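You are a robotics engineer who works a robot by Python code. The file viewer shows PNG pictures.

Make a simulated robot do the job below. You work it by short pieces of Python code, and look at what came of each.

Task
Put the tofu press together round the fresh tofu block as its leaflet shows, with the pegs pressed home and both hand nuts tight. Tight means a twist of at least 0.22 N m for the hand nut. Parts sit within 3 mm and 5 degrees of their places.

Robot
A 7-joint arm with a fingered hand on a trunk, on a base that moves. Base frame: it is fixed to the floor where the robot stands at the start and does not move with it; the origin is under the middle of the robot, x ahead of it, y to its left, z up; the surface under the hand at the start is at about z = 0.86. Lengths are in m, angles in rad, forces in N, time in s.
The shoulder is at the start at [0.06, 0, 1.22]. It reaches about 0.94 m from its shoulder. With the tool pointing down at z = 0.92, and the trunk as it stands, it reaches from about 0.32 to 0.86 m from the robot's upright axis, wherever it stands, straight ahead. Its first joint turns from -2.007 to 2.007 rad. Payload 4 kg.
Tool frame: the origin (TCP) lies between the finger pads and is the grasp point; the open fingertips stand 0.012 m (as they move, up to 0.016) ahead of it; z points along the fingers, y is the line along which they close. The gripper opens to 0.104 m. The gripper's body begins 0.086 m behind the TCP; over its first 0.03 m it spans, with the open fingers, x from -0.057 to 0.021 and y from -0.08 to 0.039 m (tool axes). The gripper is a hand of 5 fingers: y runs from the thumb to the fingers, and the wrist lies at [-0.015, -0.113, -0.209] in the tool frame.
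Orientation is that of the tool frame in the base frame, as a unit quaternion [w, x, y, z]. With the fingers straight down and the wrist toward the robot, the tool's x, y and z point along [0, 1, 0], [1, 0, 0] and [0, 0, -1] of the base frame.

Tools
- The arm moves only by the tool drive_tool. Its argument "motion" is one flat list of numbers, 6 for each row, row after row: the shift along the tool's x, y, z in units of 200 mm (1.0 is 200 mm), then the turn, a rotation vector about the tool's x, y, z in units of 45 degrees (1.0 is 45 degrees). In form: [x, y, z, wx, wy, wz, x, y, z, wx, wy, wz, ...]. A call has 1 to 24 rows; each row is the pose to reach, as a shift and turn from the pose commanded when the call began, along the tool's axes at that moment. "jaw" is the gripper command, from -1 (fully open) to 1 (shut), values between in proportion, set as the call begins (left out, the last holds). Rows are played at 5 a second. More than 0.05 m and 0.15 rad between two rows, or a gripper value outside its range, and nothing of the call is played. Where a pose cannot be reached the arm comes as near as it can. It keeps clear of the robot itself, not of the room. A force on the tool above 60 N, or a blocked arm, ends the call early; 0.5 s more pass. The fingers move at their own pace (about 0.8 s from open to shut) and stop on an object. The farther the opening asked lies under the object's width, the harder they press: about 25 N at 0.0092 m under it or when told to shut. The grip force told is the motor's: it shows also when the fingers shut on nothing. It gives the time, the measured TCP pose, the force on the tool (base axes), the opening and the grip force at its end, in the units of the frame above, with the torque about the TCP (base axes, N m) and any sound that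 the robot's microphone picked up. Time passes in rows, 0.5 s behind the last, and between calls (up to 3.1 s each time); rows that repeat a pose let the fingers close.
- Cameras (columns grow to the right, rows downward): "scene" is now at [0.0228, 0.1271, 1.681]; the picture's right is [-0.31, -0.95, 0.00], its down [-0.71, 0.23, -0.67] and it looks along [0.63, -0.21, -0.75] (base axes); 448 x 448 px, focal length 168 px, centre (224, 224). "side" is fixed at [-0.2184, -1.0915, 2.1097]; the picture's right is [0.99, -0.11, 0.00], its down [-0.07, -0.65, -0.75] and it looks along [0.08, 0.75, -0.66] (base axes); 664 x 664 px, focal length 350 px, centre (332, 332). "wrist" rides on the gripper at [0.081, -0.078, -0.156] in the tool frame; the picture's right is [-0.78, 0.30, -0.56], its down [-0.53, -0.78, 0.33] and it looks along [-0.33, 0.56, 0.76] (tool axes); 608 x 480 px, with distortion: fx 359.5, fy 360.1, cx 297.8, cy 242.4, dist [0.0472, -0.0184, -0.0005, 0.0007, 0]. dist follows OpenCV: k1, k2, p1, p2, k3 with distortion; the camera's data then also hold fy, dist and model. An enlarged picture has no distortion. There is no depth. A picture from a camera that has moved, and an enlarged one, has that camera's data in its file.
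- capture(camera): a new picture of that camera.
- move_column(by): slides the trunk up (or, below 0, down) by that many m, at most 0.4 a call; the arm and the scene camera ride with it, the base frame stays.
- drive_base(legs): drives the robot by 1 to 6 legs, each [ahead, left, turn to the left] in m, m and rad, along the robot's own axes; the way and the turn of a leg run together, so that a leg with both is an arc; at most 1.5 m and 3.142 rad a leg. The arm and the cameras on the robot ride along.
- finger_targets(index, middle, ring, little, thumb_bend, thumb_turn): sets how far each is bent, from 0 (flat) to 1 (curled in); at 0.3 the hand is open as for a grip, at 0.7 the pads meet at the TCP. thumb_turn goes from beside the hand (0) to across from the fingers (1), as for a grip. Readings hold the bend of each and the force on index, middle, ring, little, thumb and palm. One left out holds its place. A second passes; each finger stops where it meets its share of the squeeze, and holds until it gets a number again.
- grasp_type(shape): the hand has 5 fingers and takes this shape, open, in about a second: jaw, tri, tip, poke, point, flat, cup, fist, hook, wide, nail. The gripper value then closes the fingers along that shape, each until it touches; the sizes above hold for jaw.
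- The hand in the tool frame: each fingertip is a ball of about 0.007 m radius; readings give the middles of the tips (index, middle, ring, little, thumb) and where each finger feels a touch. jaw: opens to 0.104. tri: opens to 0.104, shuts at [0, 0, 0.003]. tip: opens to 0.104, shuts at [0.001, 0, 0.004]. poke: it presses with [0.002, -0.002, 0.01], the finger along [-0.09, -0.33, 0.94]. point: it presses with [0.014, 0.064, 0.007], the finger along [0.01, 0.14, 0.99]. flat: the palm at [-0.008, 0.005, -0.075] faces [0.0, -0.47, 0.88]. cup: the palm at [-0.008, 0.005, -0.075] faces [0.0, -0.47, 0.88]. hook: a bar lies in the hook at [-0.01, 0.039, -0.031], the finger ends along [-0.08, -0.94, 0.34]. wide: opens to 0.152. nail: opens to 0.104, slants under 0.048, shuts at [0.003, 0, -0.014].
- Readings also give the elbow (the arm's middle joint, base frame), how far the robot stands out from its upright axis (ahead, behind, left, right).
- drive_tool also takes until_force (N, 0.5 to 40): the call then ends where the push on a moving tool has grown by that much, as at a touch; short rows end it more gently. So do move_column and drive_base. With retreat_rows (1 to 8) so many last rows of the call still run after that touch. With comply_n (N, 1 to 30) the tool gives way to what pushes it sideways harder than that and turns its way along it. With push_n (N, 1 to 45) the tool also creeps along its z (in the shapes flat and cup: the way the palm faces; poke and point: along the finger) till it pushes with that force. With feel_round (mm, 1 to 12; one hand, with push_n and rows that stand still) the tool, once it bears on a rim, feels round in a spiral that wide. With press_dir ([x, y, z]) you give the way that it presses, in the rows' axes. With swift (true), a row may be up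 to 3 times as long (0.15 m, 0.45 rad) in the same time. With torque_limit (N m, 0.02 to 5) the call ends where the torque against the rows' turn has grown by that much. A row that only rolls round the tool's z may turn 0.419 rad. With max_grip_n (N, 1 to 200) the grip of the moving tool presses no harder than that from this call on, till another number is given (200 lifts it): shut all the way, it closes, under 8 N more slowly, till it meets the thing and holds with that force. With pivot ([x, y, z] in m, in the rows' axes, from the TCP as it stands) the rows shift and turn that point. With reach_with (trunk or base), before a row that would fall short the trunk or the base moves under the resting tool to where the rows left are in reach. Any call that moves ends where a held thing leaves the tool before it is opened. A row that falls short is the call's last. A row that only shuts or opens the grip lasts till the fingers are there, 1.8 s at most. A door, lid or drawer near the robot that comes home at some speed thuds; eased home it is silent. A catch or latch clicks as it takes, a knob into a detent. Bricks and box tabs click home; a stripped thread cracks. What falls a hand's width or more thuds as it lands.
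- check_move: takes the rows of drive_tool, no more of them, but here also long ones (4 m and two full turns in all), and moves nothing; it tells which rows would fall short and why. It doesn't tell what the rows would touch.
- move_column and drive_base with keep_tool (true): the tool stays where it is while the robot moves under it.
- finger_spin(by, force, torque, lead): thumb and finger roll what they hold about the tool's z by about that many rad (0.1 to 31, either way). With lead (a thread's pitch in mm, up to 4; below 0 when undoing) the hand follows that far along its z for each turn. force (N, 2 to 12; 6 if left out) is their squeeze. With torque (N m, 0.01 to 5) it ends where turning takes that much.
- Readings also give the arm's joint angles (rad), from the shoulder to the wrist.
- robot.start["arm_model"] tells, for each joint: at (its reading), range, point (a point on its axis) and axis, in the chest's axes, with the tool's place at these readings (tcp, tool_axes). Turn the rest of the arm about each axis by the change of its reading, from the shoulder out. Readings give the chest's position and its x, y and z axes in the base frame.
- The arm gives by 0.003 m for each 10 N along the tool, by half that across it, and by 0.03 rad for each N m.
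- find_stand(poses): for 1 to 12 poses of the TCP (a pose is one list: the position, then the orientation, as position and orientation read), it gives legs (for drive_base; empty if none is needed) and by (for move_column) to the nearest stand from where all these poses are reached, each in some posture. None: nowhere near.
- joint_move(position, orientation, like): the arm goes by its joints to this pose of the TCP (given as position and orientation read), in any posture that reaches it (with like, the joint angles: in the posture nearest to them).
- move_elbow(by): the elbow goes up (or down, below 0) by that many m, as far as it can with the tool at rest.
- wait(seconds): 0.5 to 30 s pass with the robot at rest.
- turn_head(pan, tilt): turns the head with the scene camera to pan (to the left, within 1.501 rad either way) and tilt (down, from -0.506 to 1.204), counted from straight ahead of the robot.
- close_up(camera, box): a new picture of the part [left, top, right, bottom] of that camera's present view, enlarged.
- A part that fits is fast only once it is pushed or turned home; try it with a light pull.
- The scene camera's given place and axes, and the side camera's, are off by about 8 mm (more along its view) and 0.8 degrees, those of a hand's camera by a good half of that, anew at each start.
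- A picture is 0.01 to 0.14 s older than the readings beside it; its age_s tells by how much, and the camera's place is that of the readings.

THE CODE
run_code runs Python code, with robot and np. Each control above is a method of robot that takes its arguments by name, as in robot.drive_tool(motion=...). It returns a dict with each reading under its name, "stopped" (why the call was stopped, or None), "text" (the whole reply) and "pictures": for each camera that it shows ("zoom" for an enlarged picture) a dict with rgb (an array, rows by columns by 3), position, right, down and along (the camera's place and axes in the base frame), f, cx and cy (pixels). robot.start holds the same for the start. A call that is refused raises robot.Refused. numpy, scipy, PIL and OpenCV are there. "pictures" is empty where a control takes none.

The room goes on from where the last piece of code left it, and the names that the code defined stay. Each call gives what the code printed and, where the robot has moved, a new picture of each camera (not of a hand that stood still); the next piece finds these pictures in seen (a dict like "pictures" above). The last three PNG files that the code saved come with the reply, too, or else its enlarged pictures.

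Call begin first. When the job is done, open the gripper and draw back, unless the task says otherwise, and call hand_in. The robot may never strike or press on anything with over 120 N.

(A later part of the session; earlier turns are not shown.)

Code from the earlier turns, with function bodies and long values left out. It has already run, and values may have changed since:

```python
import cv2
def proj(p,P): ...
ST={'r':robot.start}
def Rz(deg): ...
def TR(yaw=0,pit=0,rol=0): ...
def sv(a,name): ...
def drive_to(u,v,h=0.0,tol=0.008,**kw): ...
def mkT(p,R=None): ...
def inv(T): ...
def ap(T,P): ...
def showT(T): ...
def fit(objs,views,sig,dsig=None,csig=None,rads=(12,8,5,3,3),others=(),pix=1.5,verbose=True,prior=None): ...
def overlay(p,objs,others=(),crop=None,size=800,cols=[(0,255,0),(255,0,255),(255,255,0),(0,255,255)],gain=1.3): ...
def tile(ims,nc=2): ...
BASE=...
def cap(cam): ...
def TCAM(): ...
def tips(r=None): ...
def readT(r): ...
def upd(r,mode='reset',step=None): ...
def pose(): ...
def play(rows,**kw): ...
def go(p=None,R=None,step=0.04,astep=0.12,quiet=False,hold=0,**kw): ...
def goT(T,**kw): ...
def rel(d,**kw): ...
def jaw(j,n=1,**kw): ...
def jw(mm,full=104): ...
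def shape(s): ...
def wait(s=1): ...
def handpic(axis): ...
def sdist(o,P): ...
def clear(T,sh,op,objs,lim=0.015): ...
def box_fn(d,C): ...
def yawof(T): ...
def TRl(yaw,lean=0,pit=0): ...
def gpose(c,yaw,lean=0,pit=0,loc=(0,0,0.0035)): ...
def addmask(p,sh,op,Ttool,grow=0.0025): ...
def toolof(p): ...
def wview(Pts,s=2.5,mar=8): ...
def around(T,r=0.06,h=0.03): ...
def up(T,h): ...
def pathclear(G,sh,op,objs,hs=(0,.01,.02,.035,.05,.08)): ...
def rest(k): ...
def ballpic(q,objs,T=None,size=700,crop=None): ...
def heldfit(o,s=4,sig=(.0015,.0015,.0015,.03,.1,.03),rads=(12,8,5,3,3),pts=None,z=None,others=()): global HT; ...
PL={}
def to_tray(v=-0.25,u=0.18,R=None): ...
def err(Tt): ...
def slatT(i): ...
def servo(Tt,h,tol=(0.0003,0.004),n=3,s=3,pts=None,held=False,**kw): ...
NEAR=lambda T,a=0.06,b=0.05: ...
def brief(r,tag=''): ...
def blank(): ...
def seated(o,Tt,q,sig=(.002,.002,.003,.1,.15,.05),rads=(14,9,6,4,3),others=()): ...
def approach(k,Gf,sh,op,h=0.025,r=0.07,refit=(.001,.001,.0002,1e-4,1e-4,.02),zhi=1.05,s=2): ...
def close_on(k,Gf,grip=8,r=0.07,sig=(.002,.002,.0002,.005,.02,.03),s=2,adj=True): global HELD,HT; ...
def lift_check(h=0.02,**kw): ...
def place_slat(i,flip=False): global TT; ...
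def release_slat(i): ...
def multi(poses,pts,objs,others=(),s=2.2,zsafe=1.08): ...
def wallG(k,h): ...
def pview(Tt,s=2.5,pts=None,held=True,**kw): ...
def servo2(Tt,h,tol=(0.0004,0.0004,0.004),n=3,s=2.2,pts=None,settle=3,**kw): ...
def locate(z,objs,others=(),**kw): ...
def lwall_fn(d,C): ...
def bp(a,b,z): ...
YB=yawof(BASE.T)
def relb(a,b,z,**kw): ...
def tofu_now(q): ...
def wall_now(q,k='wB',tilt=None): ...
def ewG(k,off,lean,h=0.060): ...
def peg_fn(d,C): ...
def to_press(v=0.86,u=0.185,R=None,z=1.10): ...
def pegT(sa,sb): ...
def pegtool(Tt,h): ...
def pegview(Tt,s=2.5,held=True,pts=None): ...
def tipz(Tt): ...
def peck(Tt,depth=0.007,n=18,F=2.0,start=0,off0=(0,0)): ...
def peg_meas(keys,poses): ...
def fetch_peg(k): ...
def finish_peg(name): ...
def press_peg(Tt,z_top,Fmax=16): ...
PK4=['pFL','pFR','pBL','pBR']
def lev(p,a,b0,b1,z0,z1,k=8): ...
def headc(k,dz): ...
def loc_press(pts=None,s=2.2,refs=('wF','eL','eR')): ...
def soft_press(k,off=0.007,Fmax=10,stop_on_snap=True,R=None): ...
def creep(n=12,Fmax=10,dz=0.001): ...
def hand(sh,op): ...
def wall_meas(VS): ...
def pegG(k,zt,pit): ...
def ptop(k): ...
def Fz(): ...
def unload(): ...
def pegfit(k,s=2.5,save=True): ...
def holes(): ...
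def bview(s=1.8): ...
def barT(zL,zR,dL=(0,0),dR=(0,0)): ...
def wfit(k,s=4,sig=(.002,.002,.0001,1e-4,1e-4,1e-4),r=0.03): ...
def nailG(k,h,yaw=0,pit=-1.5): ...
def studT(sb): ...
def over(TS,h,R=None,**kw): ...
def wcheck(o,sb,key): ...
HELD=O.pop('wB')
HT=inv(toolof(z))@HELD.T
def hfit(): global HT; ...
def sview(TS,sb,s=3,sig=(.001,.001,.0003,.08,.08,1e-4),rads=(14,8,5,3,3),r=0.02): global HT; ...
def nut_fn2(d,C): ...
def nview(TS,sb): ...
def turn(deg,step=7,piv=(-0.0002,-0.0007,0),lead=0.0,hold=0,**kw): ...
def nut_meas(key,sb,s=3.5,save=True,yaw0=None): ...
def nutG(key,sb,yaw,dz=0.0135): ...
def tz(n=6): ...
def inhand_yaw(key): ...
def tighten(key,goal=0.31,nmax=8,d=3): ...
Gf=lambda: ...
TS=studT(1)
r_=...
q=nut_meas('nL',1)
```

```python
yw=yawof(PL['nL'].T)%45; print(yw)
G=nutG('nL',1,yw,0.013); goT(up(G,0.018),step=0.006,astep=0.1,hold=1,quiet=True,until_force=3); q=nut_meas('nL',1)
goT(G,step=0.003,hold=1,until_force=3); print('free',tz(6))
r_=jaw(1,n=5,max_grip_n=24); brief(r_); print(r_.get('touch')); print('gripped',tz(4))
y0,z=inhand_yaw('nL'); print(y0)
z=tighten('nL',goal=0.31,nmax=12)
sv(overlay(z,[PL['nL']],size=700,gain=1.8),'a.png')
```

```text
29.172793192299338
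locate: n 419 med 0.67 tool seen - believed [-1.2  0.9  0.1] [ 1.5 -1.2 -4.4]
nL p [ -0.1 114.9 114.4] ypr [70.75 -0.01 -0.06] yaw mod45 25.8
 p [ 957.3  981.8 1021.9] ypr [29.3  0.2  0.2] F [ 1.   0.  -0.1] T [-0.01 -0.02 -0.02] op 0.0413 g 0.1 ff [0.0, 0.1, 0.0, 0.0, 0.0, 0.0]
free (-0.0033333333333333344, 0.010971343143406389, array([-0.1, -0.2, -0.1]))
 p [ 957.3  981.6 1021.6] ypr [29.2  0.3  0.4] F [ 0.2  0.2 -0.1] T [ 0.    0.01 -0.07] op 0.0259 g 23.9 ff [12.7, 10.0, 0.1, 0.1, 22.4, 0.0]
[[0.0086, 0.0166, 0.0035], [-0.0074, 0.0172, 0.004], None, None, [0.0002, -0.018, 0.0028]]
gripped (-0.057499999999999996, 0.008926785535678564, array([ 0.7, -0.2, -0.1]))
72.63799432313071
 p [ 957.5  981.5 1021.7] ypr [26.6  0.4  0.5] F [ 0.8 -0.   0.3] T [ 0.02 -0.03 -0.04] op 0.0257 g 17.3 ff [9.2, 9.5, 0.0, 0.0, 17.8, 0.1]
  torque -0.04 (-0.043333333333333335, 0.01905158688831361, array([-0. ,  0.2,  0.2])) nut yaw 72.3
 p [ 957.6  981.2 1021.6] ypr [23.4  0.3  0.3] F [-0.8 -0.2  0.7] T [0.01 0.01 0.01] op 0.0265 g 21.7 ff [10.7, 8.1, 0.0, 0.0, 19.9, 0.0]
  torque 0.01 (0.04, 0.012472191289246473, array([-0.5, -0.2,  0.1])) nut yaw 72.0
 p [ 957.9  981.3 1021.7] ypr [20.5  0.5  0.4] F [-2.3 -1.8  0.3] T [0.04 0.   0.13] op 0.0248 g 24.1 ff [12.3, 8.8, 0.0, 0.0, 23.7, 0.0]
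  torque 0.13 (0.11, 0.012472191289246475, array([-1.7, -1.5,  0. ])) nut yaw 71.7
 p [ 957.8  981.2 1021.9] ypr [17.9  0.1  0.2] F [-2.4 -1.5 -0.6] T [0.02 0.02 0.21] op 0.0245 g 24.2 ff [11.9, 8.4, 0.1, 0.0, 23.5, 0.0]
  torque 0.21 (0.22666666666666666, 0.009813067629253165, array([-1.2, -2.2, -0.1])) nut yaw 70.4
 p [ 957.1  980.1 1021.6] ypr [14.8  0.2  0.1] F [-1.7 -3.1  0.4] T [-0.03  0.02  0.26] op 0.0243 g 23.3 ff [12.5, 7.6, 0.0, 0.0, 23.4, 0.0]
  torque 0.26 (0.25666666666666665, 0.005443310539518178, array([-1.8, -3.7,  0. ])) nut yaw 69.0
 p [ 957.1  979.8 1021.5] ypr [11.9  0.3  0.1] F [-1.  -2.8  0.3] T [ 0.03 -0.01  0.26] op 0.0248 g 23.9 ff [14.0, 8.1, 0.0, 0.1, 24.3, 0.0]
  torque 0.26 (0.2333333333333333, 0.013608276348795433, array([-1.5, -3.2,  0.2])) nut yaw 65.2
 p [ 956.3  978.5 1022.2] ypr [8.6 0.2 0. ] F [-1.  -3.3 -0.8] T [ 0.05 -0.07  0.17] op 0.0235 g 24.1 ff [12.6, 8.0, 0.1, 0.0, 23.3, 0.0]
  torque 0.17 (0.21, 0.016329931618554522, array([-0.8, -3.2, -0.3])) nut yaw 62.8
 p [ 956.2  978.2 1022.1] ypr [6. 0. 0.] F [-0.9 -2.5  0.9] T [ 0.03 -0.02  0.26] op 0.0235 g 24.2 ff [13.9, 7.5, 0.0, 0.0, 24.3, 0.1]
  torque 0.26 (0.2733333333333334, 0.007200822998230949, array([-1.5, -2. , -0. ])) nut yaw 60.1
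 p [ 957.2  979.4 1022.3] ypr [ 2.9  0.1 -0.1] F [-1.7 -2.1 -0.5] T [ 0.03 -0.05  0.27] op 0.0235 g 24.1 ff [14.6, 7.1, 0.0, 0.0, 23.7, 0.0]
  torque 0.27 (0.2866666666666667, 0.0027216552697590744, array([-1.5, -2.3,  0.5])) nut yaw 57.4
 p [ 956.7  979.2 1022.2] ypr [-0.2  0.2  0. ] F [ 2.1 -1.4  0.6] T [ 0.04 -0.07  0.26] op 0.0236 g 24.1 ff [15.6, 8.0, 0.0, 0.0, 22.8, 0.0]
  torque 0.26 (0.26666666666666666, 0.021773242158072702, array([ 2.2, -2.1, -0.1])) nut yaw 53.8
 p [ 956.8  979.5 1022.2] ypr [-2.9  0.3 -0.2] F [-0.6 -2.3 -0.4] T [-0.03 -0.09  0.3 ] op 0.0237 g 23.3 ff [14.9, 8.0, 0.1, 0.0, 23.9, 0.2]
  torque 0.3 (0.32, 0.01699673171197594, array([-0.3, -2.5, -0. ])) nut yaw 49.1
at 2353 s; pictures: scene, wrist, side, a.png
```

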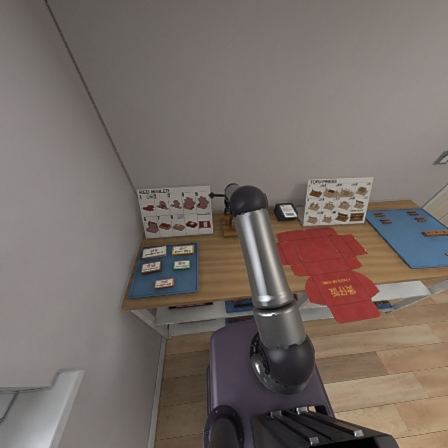

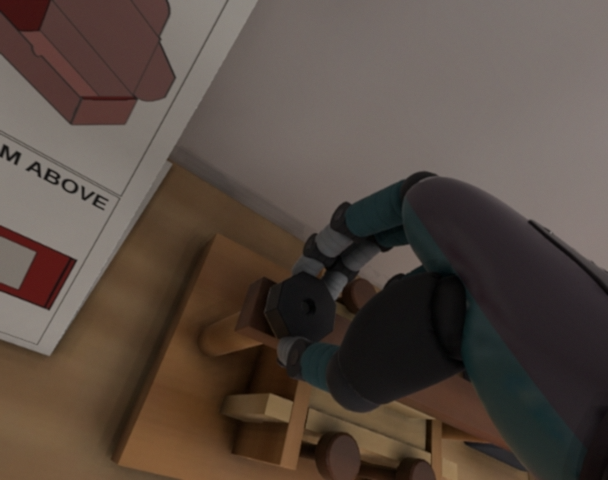

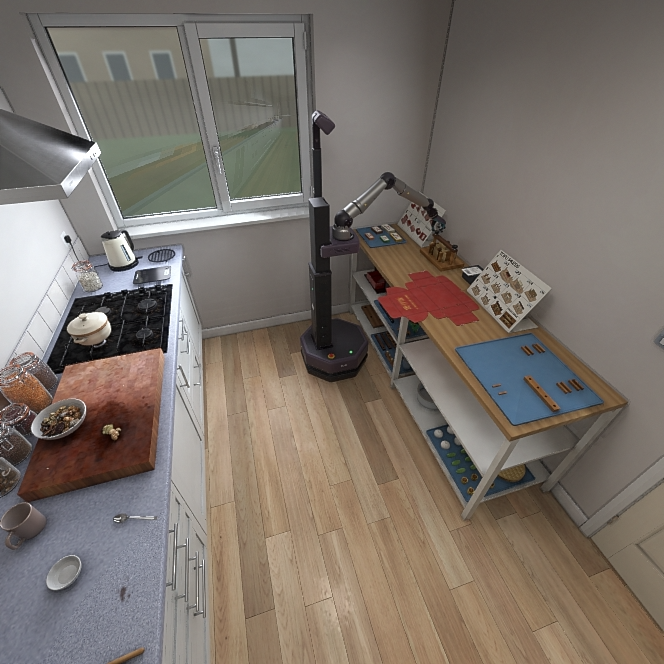

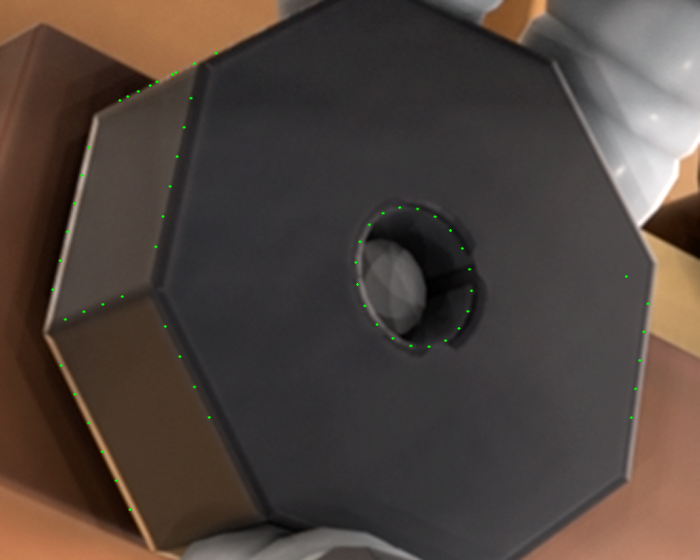

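```python
z=tighten('nL',goal=0.345,nmax=2)
turn(-3,step=1.5)
r_=jaw(jw(44),n=3); brief(r_)
rel([0,0,0.045],step=0.006,quiet=True,until_force=3)
go([0.955,0.975,1.07],TR(3,0),quiet=True,hold=1)
q=nut_meas('nL',1)
go([0.85,0.93,1.10],TR(0,0),quiet=True)
drive_to(0.188,0.76,tol=0.005)
go([0.955,0.75,1.075],TR(0,0),step=0.025,quiet=True,hold=1)
q=nut_meas('nR',-1); print(ST['r']['joint angles'])
```

```text
p [ 956.7  979.4 1022.1] ypr [-6.2  0.2 -0.2] F [-0.9  0.6  0.2] T [-0.   -0.06  0.32] op 0.0237 g 23.5 ff [14.6, 8.2, 0.1, 0.0, 24.3, 0.0]
  torque 0.32 (0.2733333333333334, 0.007200822998230949, array([-1.7, -0.2,  0.1])) nut yaw 47.2
 p [ 956.   980.  1021.5] ypr [-9.   0.1 -0.2] F [-0.6  0.9  0.3] T [ 0.04 -0.01  0.35] op 0.0237 g 23.9 ff [14.9, 8.1, 0.0, 0.0, 24.6, 0.0]
  torque 0.35 (0.30000000000000004, 0.01247219128924647, array([-0.8,  1.9, -0.1])) nut yaw 46.6
 p [ 955.7  979.1 1021.9] ypr [-6.5  0.2 -0.2] F [-1.3  0.9 -0.5] T [ 0.   -0.04  0.25] op 0.0237 g 24.0 ff [14.9, 7.5, 0.0, 0.0, 23.8, 0.0]
 p [ 956.6  979.7 1022.1] ypr [-6.8  0.2 -0.2] F [-0.1  0.2 -0.7] T [-0.02 -0.01 -0.03] op 0.0449 g 0.0 ff [0.1, 0.0, 0.0, 0.0, 0.1, 0.0]
locate: n 576 med 0.75 tool seen - believed [-0.4  0.3  0.2] [ 0.6 -0.4 -2.2]
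nL p [ -0.1 114.9 114.2] ypr [46.25 -0.02 -0.01] yaw mod45 1.3
robot (array([0.1887, 0.7567, 1.2177]), np.float64(-0.05541257548728673))
locate: n 618 med 0.71 tool seen - believed [-0.2 -0.4  1. ] [-1.3 -2.9 -0.8]
nR p [  -0.1 -115.1  115.2] ypr [-29.39   0.01   0.05] yaw mod45 15.6
[-0.003, 0.916, -0.08, 1.087, 0.162, 0.501, -0.138]
at 2369 s; pictures: scene, wrist, side, a.png
```

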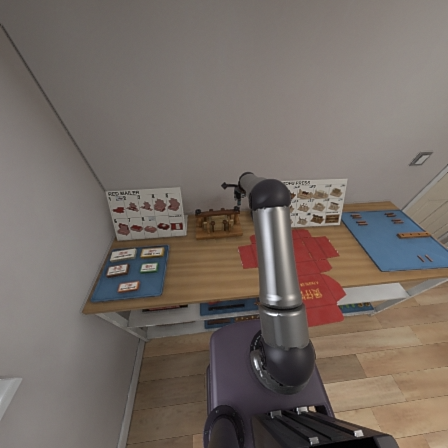

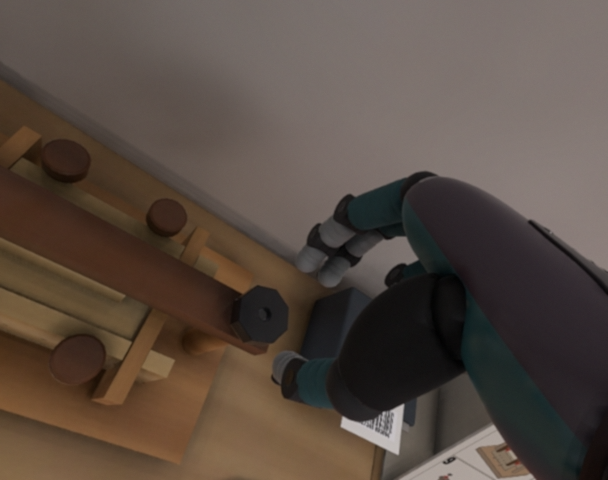

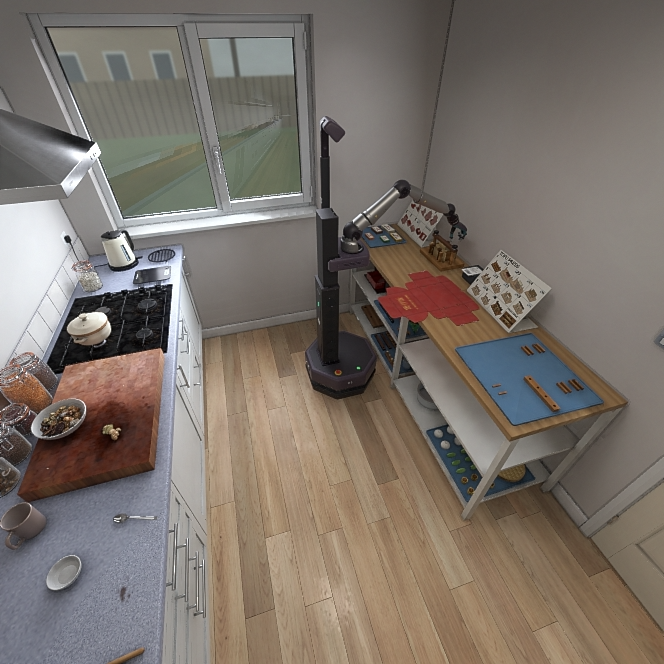

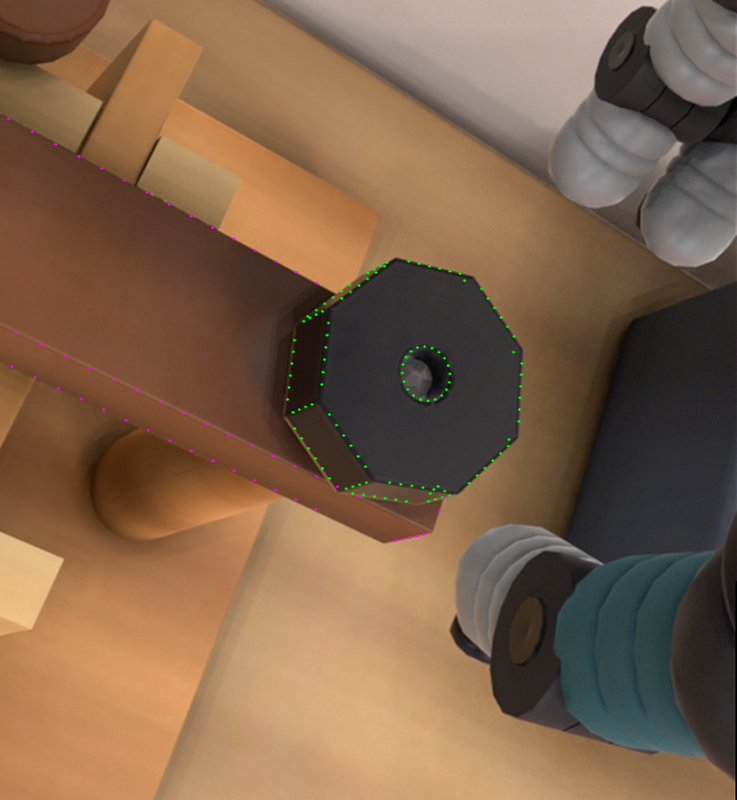

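```python
yw=yawof(PL['nR'].T)%45; print(yw)
G=nutG('nR',-1,yw,0.0125); goT(up(G,0.018),step=0.008,astep=0.1,hold=1,quiet=True,until_force=3,jaw=jw(42)); q=nut_meas('nR',-1)
goT(G,step=0.003,hold=1,until_force=3); print('free',tz(4))
r_=jaw(1,n=5,max_grip_n=24); brief(r_); print(r_.get('touch')); print('gripped',tz(4))
y0,z=inhand_yaw('nR'); print(y0)
def tighten2(key,goal=0.33,nmax=8,d=3,maxturn=10):
    y0,z=inhand_yaw(key)
    for i in range(nmax):
        F=Fz(); off=np.clip(F[:2]*0.00015,-0.0005,0.0005)
        if np.hypot(*F[:2])>2.5: rel([off[0],off[1],0],step=0.001,quiet=True)
        r_=turn(d,step=1.5,lead=0.00125,torque_limit=0.3); t0=r_['ft_torque'][2]; t=tz(3); y,z=inhand_yaw(key); print('  torque',t0,t,'nut yaw %.1f'%y)
        if 'heard' in r_['text'] or (t[0]*3+t0)/4>goal or y0-y>maxturn: break
    return z
z=tighten2('nR',goal=0.33,nmax=9,maxturn=7)
```

```text
17.421876965508243
locate: n 686 med 0.72 tool seen - believed [ 0.4 -0.1 -0.2] [-1.3 -4.2  0. ]
nR p [  -0.1 -115.1  115. ] ypr [-29.4   -0.03   0.03] yaw mod45 15.6
 p [ 961.4  752.7 1021.8] ypr [17.5  0.5  0.1] F [-1.1  0.1 -0.3] T [-0.04  0.04  0.03] op 0.0417 g 0.0 ff [0.0, 0.0, 0.1, 0.1, 0.0, 0.0]
free (-0.0125, 0.00649519052838329, array([-0.,  0.,  0.]))
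 p [ 963.1  751.3 1021.6] ypr [17.3  0.5  0.1] F [ 0.7 -0.4 -0. ] T [ 0.03 -0.02 -0.04] op 0.0278 g 23.6 ff [12.3, 9.6, 0.0, 0.0, 22.3, 0.0]
[[0.0086, 0.0179, 0.0041], [-0.0062, 0.018, 0.004], None, None, [0.0001, -0.017, 0.0019]]
gripped (-0.08249999999999999, 0.004145780987944248, array([ 0.4, -1.3,  0.1]))
-27.757006546644448
 p [ 963.   751.3 1021.7] ypr [14.4  0.3  0.2] F [-0.7 -2.8 -0.4] T [-0.04 -0.02 -0.02] op 0.0272 g 24.2 ff [11.5, 9.9, 0.0, 0.1, 22.6, 0.0]
  torque -0.02 (-0.05000000000000001, 0.009428090415820637, array([ 0.2, -2.8, -0.1])) nut yaw -27.4
 p [ 963.   751.  1021.7] ypr [11.9  0.1  0.1] F [ 1.7 -2.6 -0.5] T [-0.01 -0.02  0.06] op 0.0267 g 23.8 ff [11.6, 12.3, 0.0, 0.1, 21.8, 0.0]
  torque 0.06 (0.11666666666666665, 0.010886621079036351, array([ 2.3, -1.9,  0.2])) nut yaw -28.0
 p [ 962.2  750.7 1021.6] ypr [ 9.2  0.3 -0. ] F [-1.3 -1.5  0.3] T [ 0.02 -0.    0.27] op 0.0264 g 23.9 ff [11.6, 9.3, 0.0, 0.0, 23.1, 0.0]
  torque 0.27 (0.23666666666666666, 0.011863420280034793, array([-1. , -2.3, -0.2])) nut yaw -29.1
 p [ 963.2  750.1 1021.2] ypr [6.3 0.3 0. ] F [ 1.  -4.3  0.3] T [-0.01 -0.01  0.3 ] op 0.0255 g 24.0 ff [13.1, 9.1, 0.0, 0.0, 22.7, 0.0]
  torque 0.3 (0.2866666666666667, 0.007200822998230949, array([ 1.2, -3.7,  0. ])) nut yaw -30.4
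 p [ 963.2  749.9 1021.3] ypr [3.1 0.3 0. ] F [-1.2 -2.9  0. ] T [ 0.   -0.05  0.33] op 0.025 g 23.8 ff [12.5, 8.4, 0.0, 0.0, 23.1, 0.0]
  torque 0.33 (0.31666666666666665, 0.002721655269759089, array([-0.7, -3. ,  0.1])) nut yaw -33.5
 p [ 963.   749.7 1021.2] ypr [ 0.3  0.4 -0. ] F [-1.3 -2.7  0.9] T [-0.01 -0.01  0.33] op 0.025 g 24.9 ff [12.7, 8.1, 0.1, 0.1, 23.3, 0.1]
  torque 0.33 (0.3233333333333333, 0.005443310539518178, array([-1.2, -2.5, -0.2])) nut yaw -35.6
at 2396 s; pictures: scene, wrist, side, a.png
```

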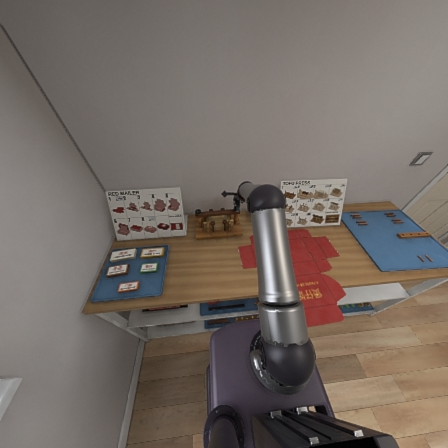

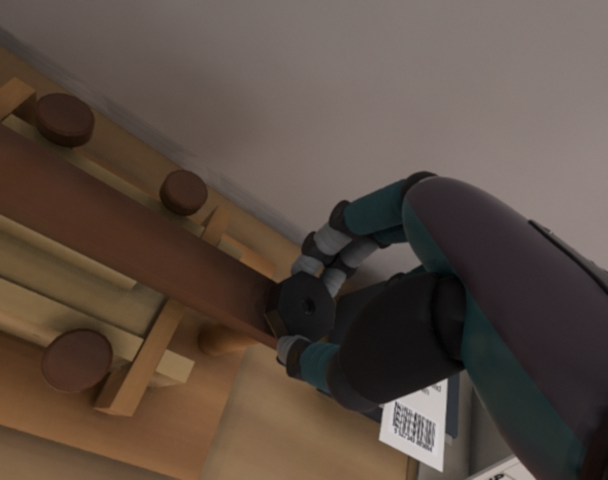

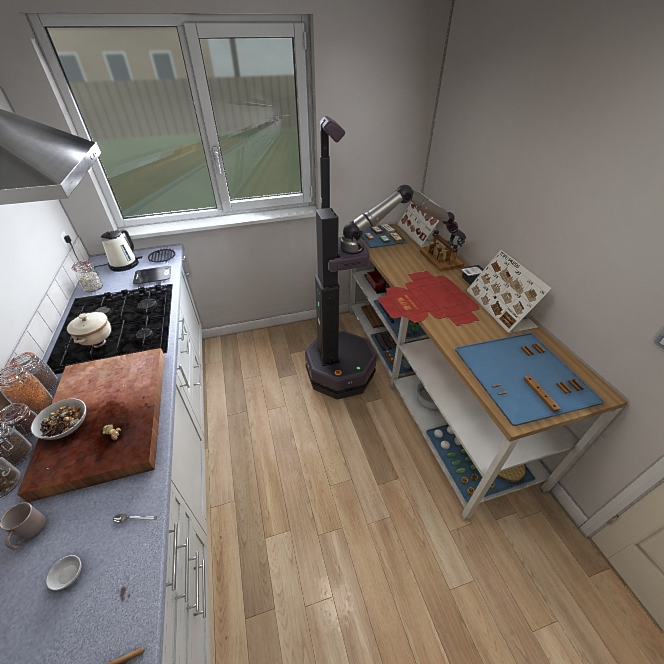

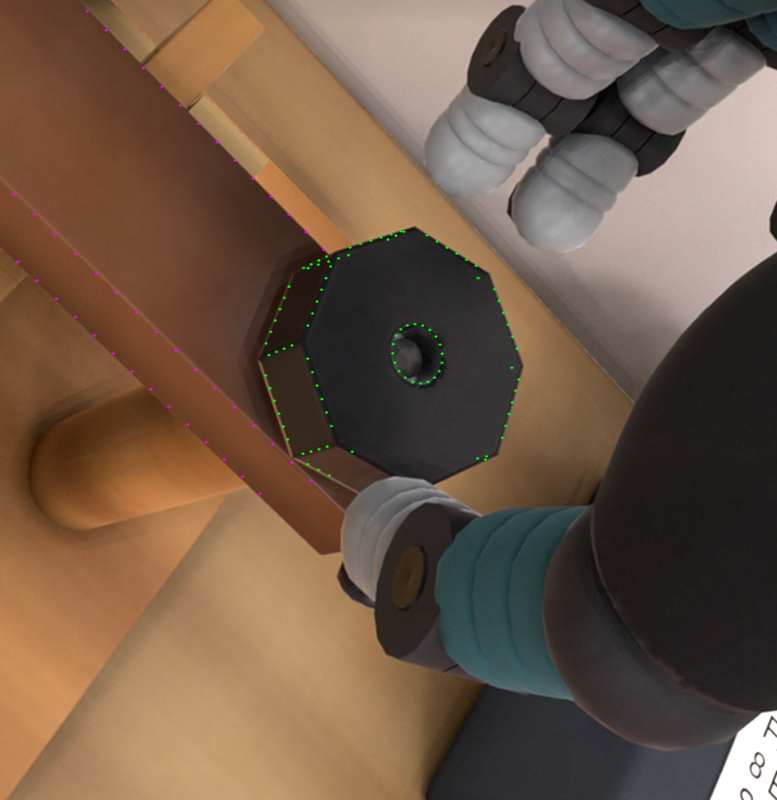

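```python
turn(-3,step=1.5)
r_=jaw(jw(46),n=3); brief(r_)
rel([0,0,0.06],step=0.006,quiet=True,until_force=3)
go([0.82,0.76,1.10],TR(0,0),quiet=True,jaw=-1.0)
drive_to(0.185,0.85,tol=0.008)
ALLP=ap(BASE.T,[[a,b,zz] for a in(-.08,.08) for b in(-.14,.14) for zz in(0.0,0.135)])
VS=multi([([0.88,0.77,1.12],TR(0,0)),([0.88,0.88,1.12],TR(-20,0)),([0.80,0.82,1.07],TR(-5,-15)),([0.96,0.79,1.14],TR(0,8))],ALLP,[BASE,PL['eL'],PL['eR'],PL['bar']],list(PL.values()),zsafe=1.12)
for k in PK4:
    fit(PL[k],VS,(.001,.001,.003,.015,.015,1e-4),rads=(10,6,4,3),others=[BASE]+list(PL.values()),verbose=False); Tl=inv(BASE.T)@PL[k].T; print(k,'tip',(Tl[:3,3]*1000).round(1),'top',(ap(Tl,[0,0,PL[k].dims['gh']])*1000).round(1))
for k in ['wF','wB','eL','eR','lid','bar','nL','nR']:
    fit(PL[k],VS,(.001,.001,.001,.015,.015,.02),rads=(8,6,4,3),others=[BASE]+list(PL.values()),verbose=False); print(k,showT(inv(BASE.T)@PL[k].T))
sv(tile([overlay(v,[PL[k] for k in PK4+['wF','wB','eL','eR','lid','bar','nL','nR']],others=[BASE],size=800) for v in VS],2),'a.png')
print(ST['r']['joint angles'],ST['r']['elbow'])
```

```text
p [ 962.8  748.9 1022.7] ypr [2.6 0.3 0.2] F [-0.7 -3.9  0.2] T [ 0.01 -0.01  0.22] op 0.025 g 23.8 ff [13.7, 8.6, 0.1, 0.1, 23.1, 0.1]
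 p [ 962.1  750.1 1022.7] ypr [2.3 0.5 0.2] F [-0.1 -0.7 -0.1] T [-0.02 -0.03  0.01] op 0.0472 g 0.0 ff [0.0, 0.0, 0.0, 0.1, 0.0, 0.1]
robot (array([0.1839, 0.8512, 1.2177]), np.float64(0.1716066689350093))
locate: n 467 med 0.45 tool seen - believed [ 0.3  0.3 -1.6] [-1.2  0.4  2.9]
locate: n 519 med 0.42 tool seen - believed [-0.  -0.   0.8] [-2.  -2.1  2.1]
locate: n 519 med 0.50 tool seen - believed [-0.3 -0.5 -1. ] [ 0.3  1.1 -1.1]
locate: n 395 med 0.29 tool seen - believed [-1.   0.2 -0.4] [0.9 0.2 0.5]
pFL tip [-55.3  35.5 -19.3] top [-56.   35.9  82.8]
pFR tip [-55.3 -36.6 -19.1] top [-54.9 -35.9  83. ]
pBL tip [ 54.5  36.2 -19.4] top [55.  37.  82.7]
pBR tip [ 54.7 -36.  -19.3] top [ 55.3 -36.6  82.7]
wF p [-39.1   0.   -5.8] ypr [ 0.11 -0.48 -0.01]
wB p [39.9 -0.2 -6. ] ypr [ 0.11 -0.64  0.01]
eL p [-0.7 65.6  1.1] ypr [-90.17  -0.06   0.27]
eR p [ -0.3 -66.2   1. ] ypr [89.94  0.22 -0.25]
lid p [-0.9  0.5 55.8] ypr [0.14 0.52 0.36]
bar p [-0.4 -0.4 95.5] ypr [0.06 0.08 0.21]
nL p [ -0.4 114.8 114.8] ypr [46.08  0.22  0.16]
nR p [  -0.1 -114.7  115.5] ypr [-36.78   0.07   0.23]
[0.192, 0.976, 0.183, 0.745, -0.112, 0.925, -0.075] [0.3803, 0.8761, 1.416]
at 2415 s; pictures: scene, wrist, side, a.png
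```

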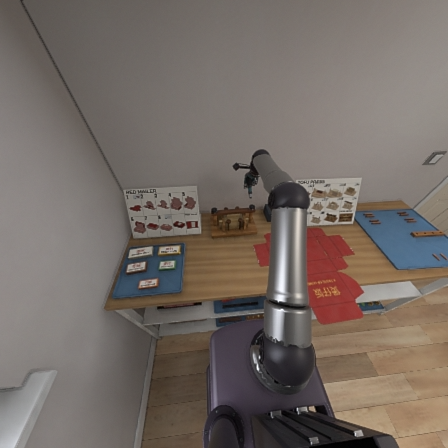

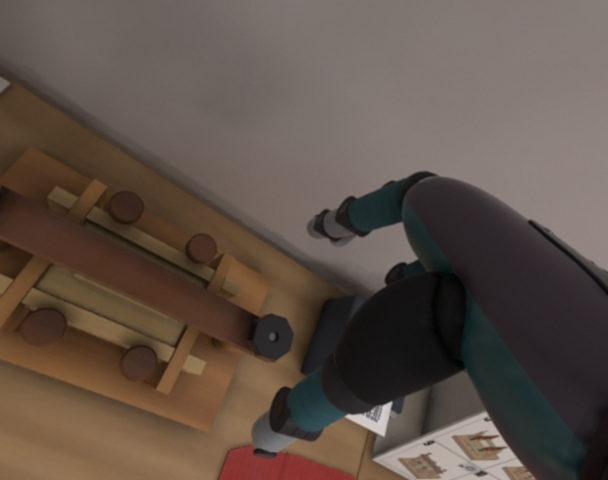

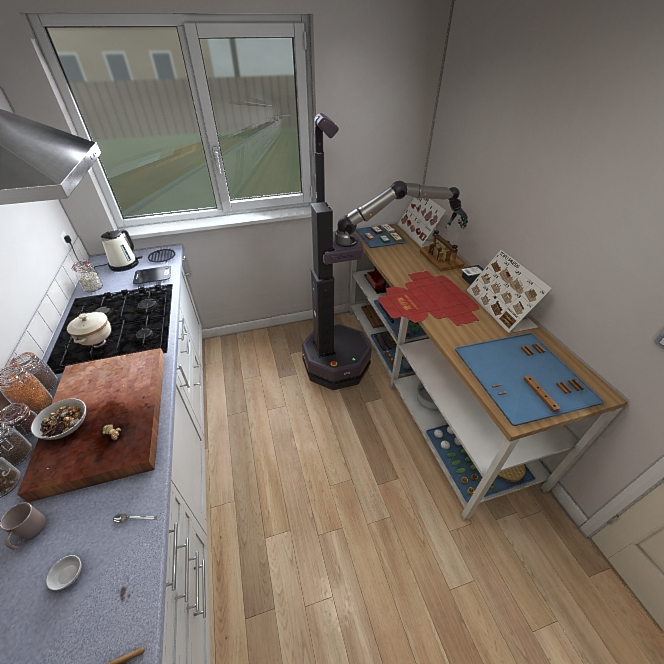

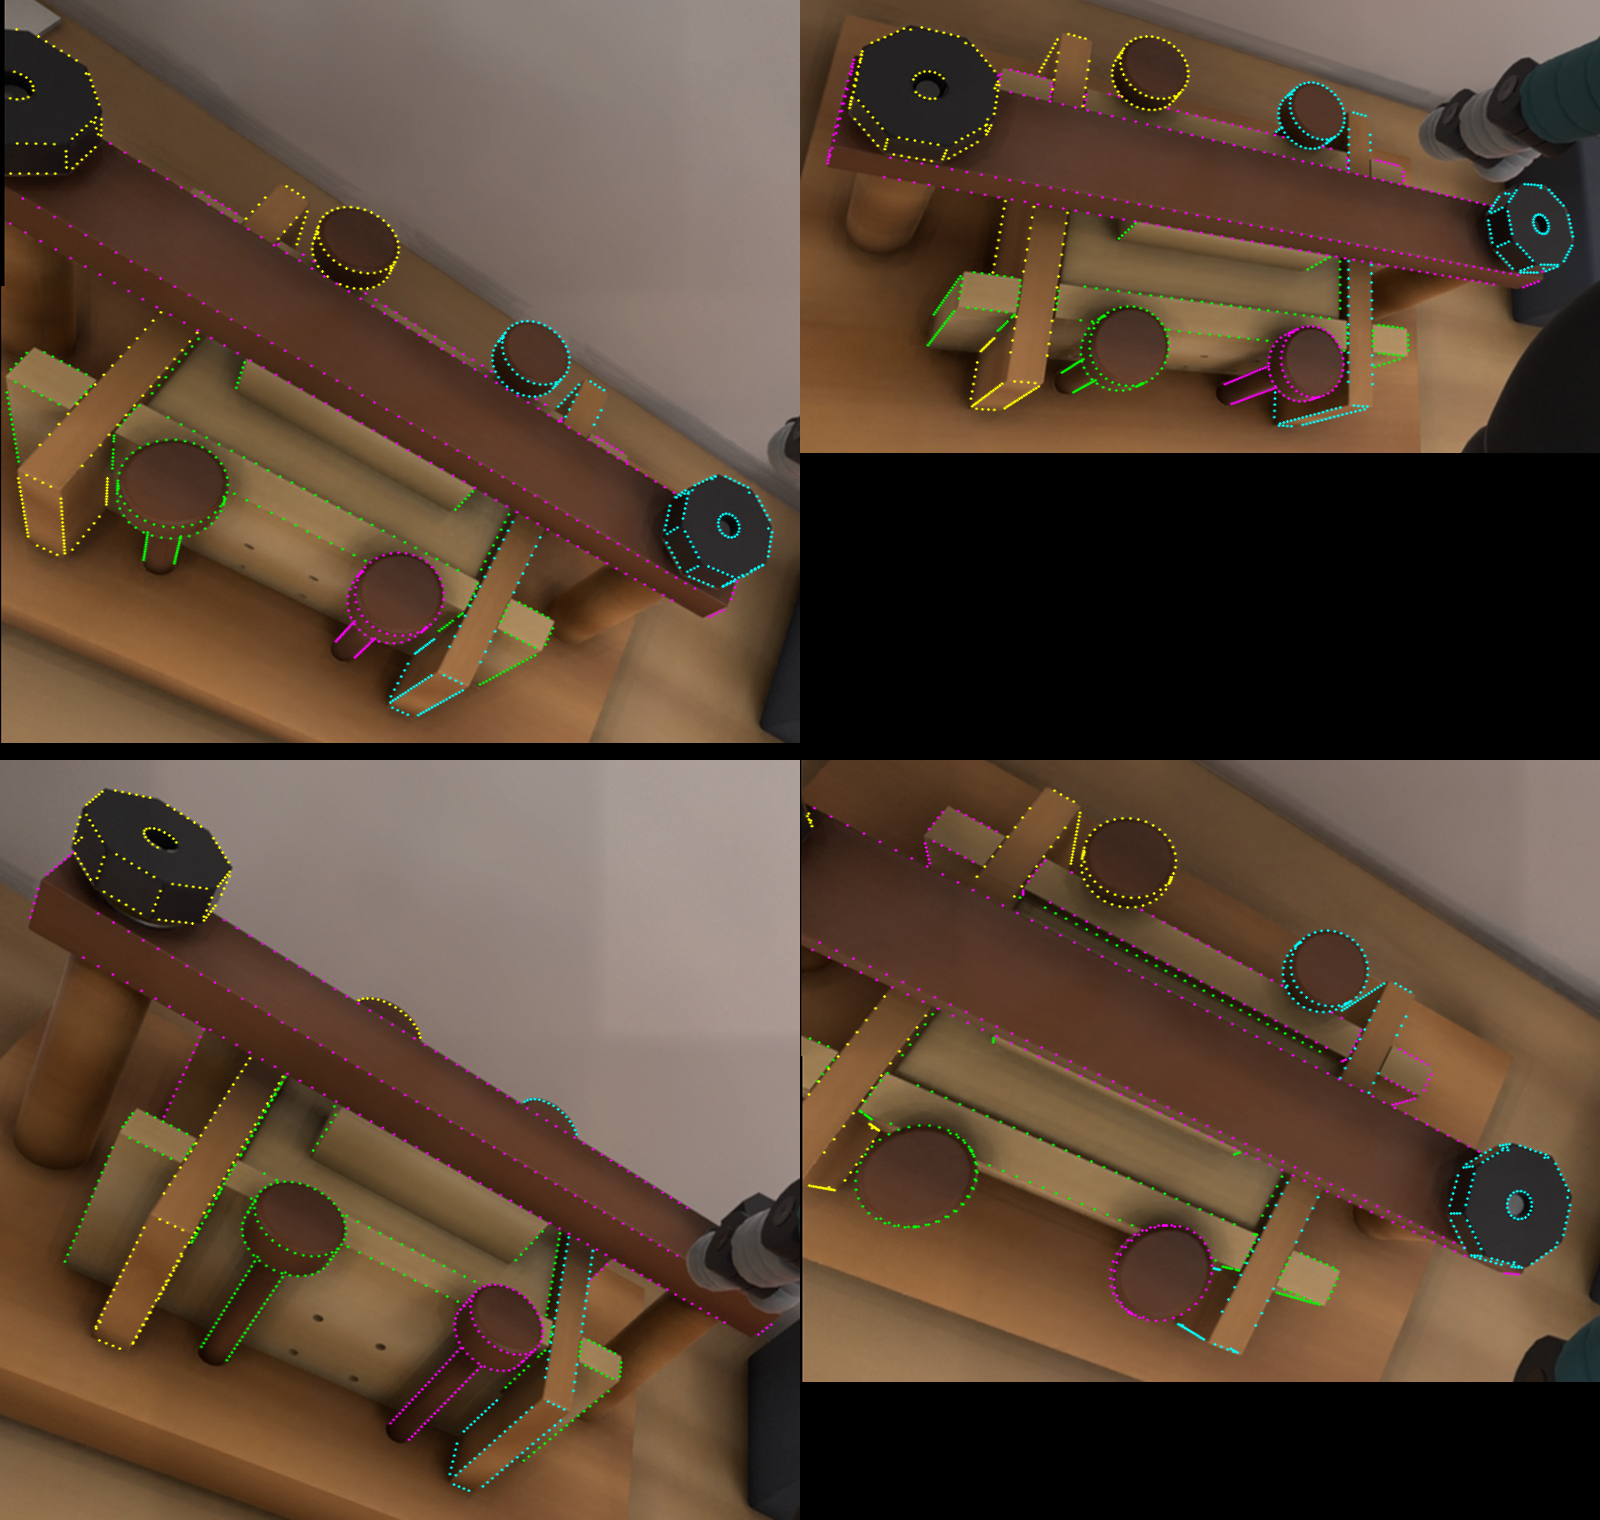

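```python
go([0.80,0.82,1.10],TR(0,-10),quiet=True,jaw=jw(30)); go([0.78,0.80,1.04],TR(0,-35),quiet=True)
def rect(z,sb):
    bs=sb*0.115+np.arange(0.028,-0.028,-0.00008); zs=np.arange(0.140,0.085,-0.00008)
    Bg,Zg=np.meshgrid(bs,zs); Pw=ap(BASE.T,np.c_[np.full(Bg.size,-0.008),Bg.ravel(),Zg.ravel()]); uv=proj(z,Pw).reshape(*Bg.shape,2).astype(np.float32)
    im=cv2.remap(np.asarray(z['rgb']),uv[...,0]-0.5,uv[...,1]-0.5,cv2.INTER_CUBIC); return (255*(im/255.)**0.6).clip(0,255).astype(np.uint8)
ims=[]
for sb,v in((1,0.83),(-1,0.70)):
    go([0.78,v,0.997],TR(0,-58),hold=1,until_force=3)
    z=wview(ap(BASE.T,[[a,sb*0.115+b,zz] for a in(-.02,0) for b in(-.035,.035) for zz in (0.08,0.145)]),6,4); ims.append(rect(z,sb)); print((inv(BASE.T)@np.r_[z['position'],1])[:3])
sv(tile(ims,2),'a.png'); print(ST['r']['joint angles'],ST['r']['elbow'])
```

```text
p [779.8 830.5 998.6] ypr [  0.4 -58.2  -0.5] F [-0.5 -0.   0.3] T [-0.01  0.01 -0.01] op 0.03 g 0.1 ff [0.2, 0.0, 0.1, 0.1, 0.0, 0.0]
[-0.3497  0.0594  0.1185]
 p [779.7 698.3 998.2] ypr [  0.2 -58.2  -0.2] F [ 0.1 -0.2  0.3] T [ 0.01 -0.01 -0.01] op 0.03 g 0.1 ff [0.0, 0.0, 0.0, 0.0, 0.1, 0.0]
[-0.3538 -0.0711  0.1185]
[0.553, 1.15, 0.044, 1.927, -0.532, -1.585, -0.005] [0.3882, 0.7613, 1.3615]
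at 2426 s; pictures: scene, wrist, side, a.png
```

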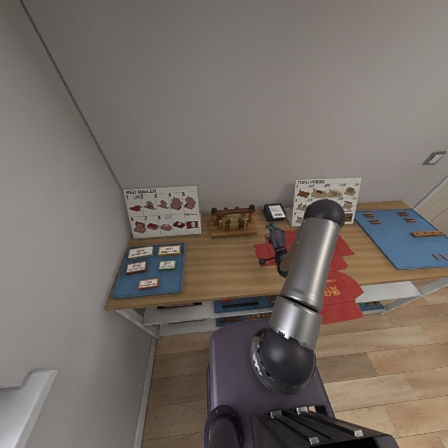

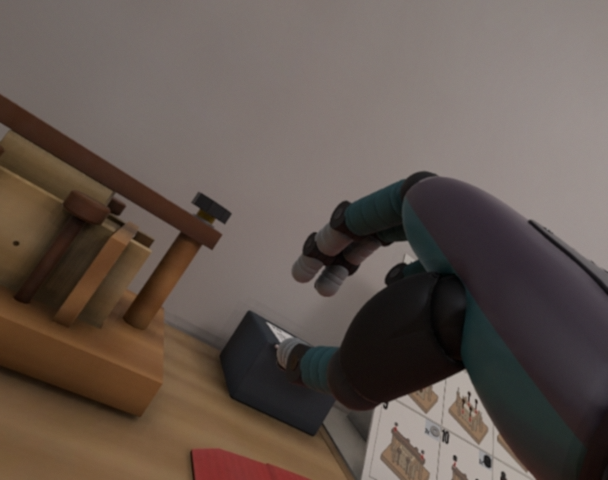

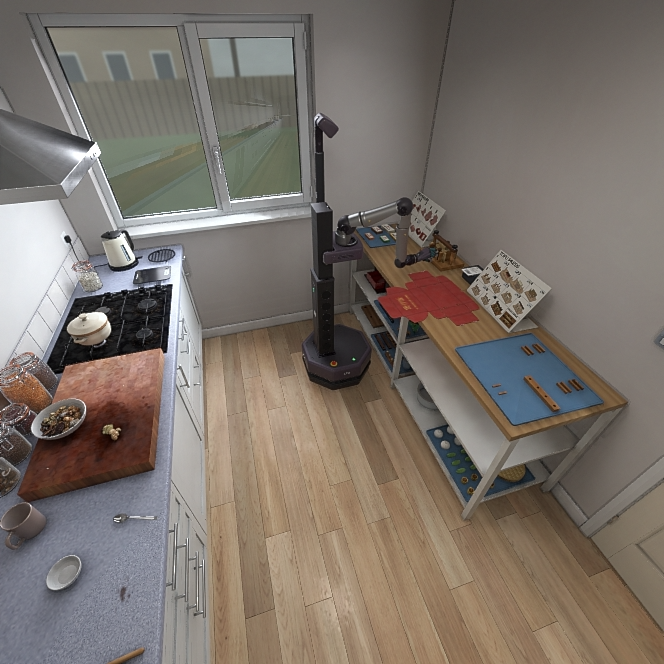

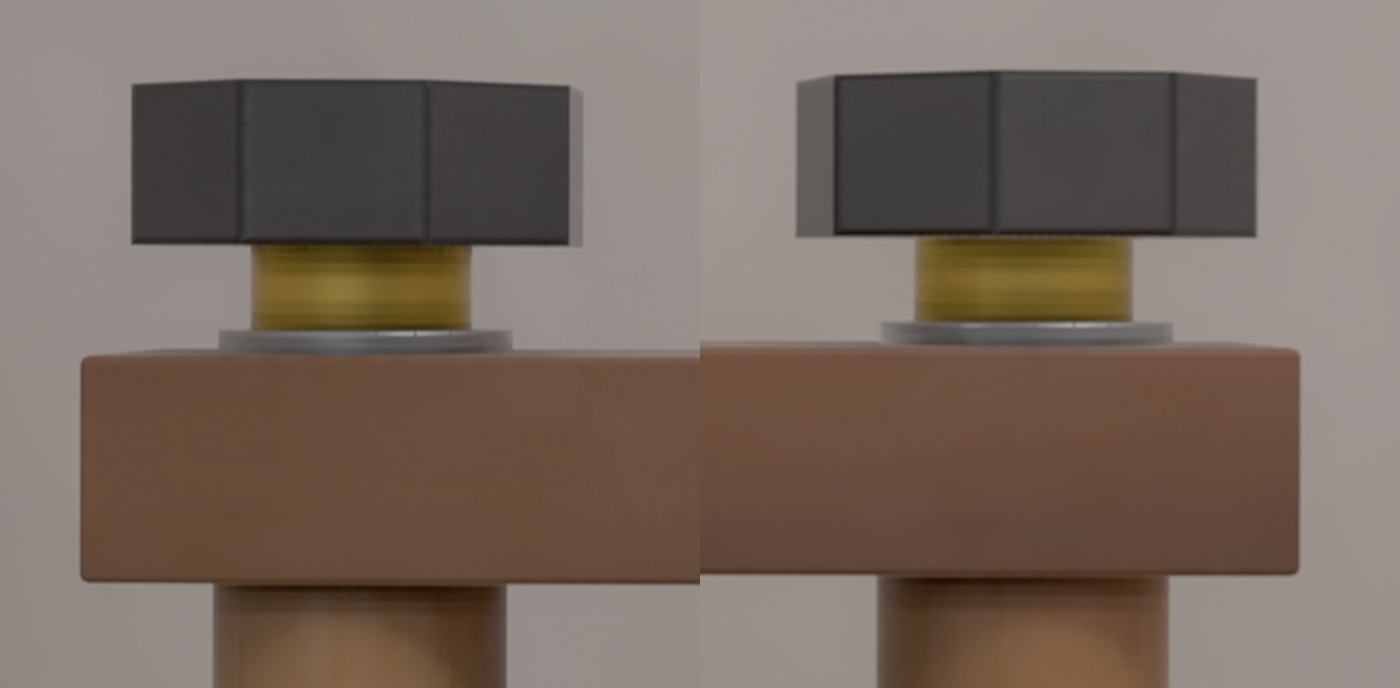

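```python
r=go([0.74,0.75,1.08],TR(0,-25),quiet=True)
r=go([0.68,0.85,1.15],TR(0,0),jaw=-1.0,hold=3)
r=robot.wait(seconds=2)
print(r['text'])
```

```text
p [ 681.2  850.8 1151. ] ypr [-0.   0.1  0.1] F [-0.9  0.5  0.1] T [-0.01  0.   -0.02] op 0.0968 g 0.1 ff [0.0, 0.0, 0.0, 0.0, 0.0, 0.0]
t: 2431.9
position: [0.5231, 0.9564, 1.1509]
orientation: [0.0, 0.642, 0.766, 0.001]
ft_force: [-0.7, -0.3, -0.2]
mean force: [0.1, -0.17, -0.05]
ft_torque: [-0.02, -0.02, 0.0]
opening: 0.0968
gripper_force: 0.0
shape: tri
bend: [0.31, 0.3, 0.95, 0.96, 0.33, 0.97]
finger forces: [0.1, 0.0, 0.0, 0.0, 0.0, 0.1]
fingertips: [[0.0089, 0.0583, 0.0033], [-0.0095, 0.0588, 0.0037], [-0.0246, -0.0069, -0.0555], [-0.0355, -0.0079, -0.0616], [0.0, -0.0603, 0.0018]]
joint angles: [1.049, 0.236, 1.108, 2.082, -0.609, 0.347, 0.49]
elbow: [0.1403, 0.8173, 1.5596]
trunk travel left (down, up): [-0.798, 0.192]
robot x, y, heading: [0.0294, 0.8662, 0.177]
stands out: [0.575, 0.276, 0.276, 0.276]
chest position: [0.0321, 0.8694, 1.2194]
chest axes: [[0.9843, 0.1765, -0.0009], [-0.1765, 0.9843, -0.0004], [0.0008, 0.0006, 1.0]]
head pan, tilt: [-0.098, 0.801]
at 2432 s; pictures: scene, wrist, side
```

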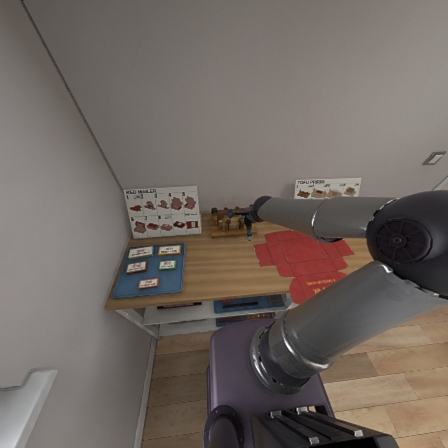

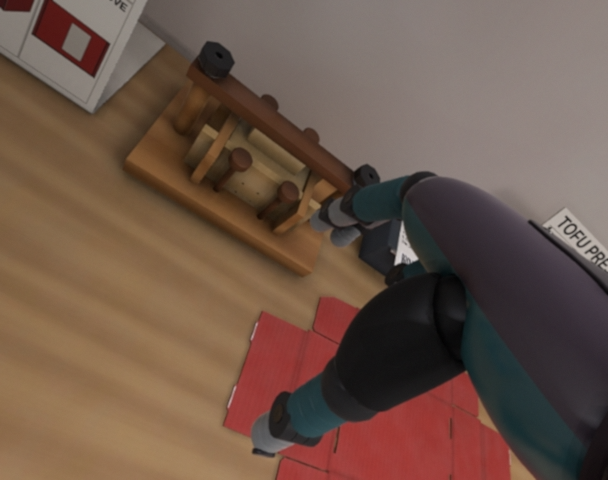

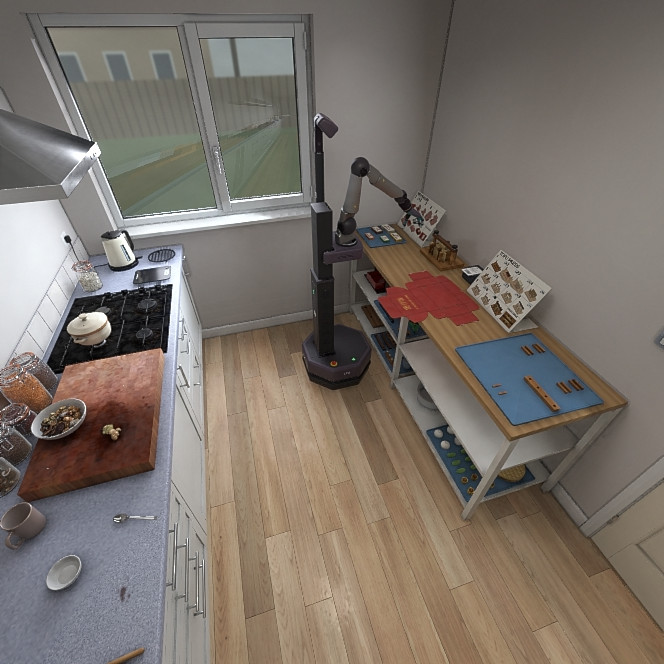

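```python
from PIL import Image
a=robot.close_up(camera='wrist',box=[100,20,420,290])
Image.fromarray(a['pictures']['zoom']['rgb']).save('f1.png')
b=robot.close_up(camera='side',box=[440,310,630,450])
Image.fromarray(b['pictures']['zoom']['rgb']).save('f2.png')
c=robot.close_up(camera='side',box=[440,235,560,345])
Image.fromarray(c['pictures']['zoom']['rgb']).save('f3.png')
```

```text
at 2435 s; pictures: f1.png, f2.png, f3.png
```

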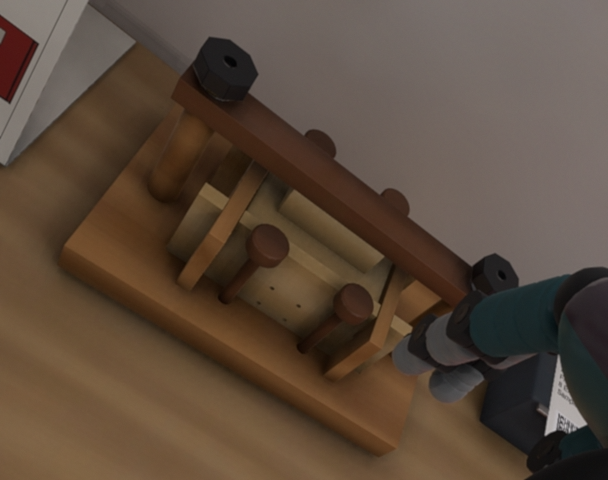

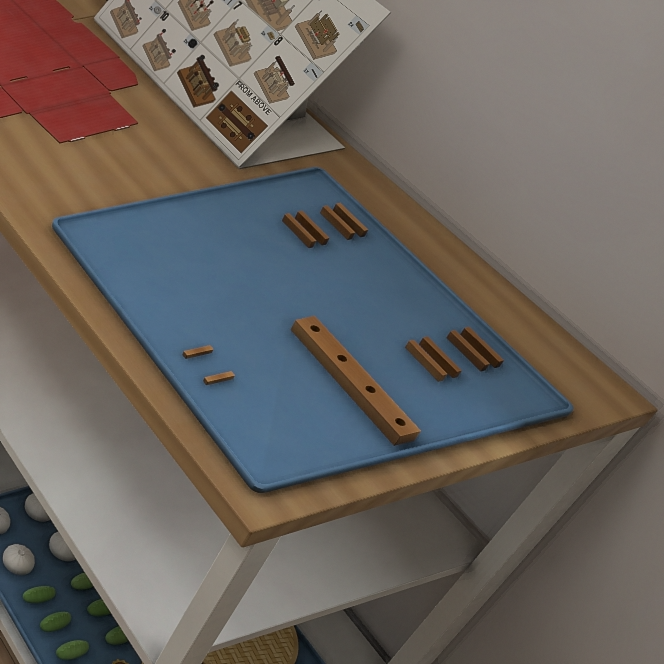

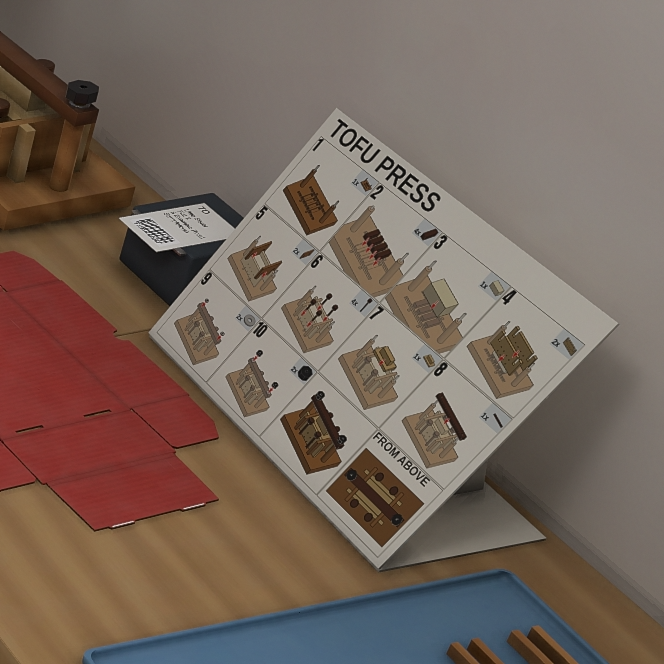

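Request:
hand_in()

```text
Handed in.
```

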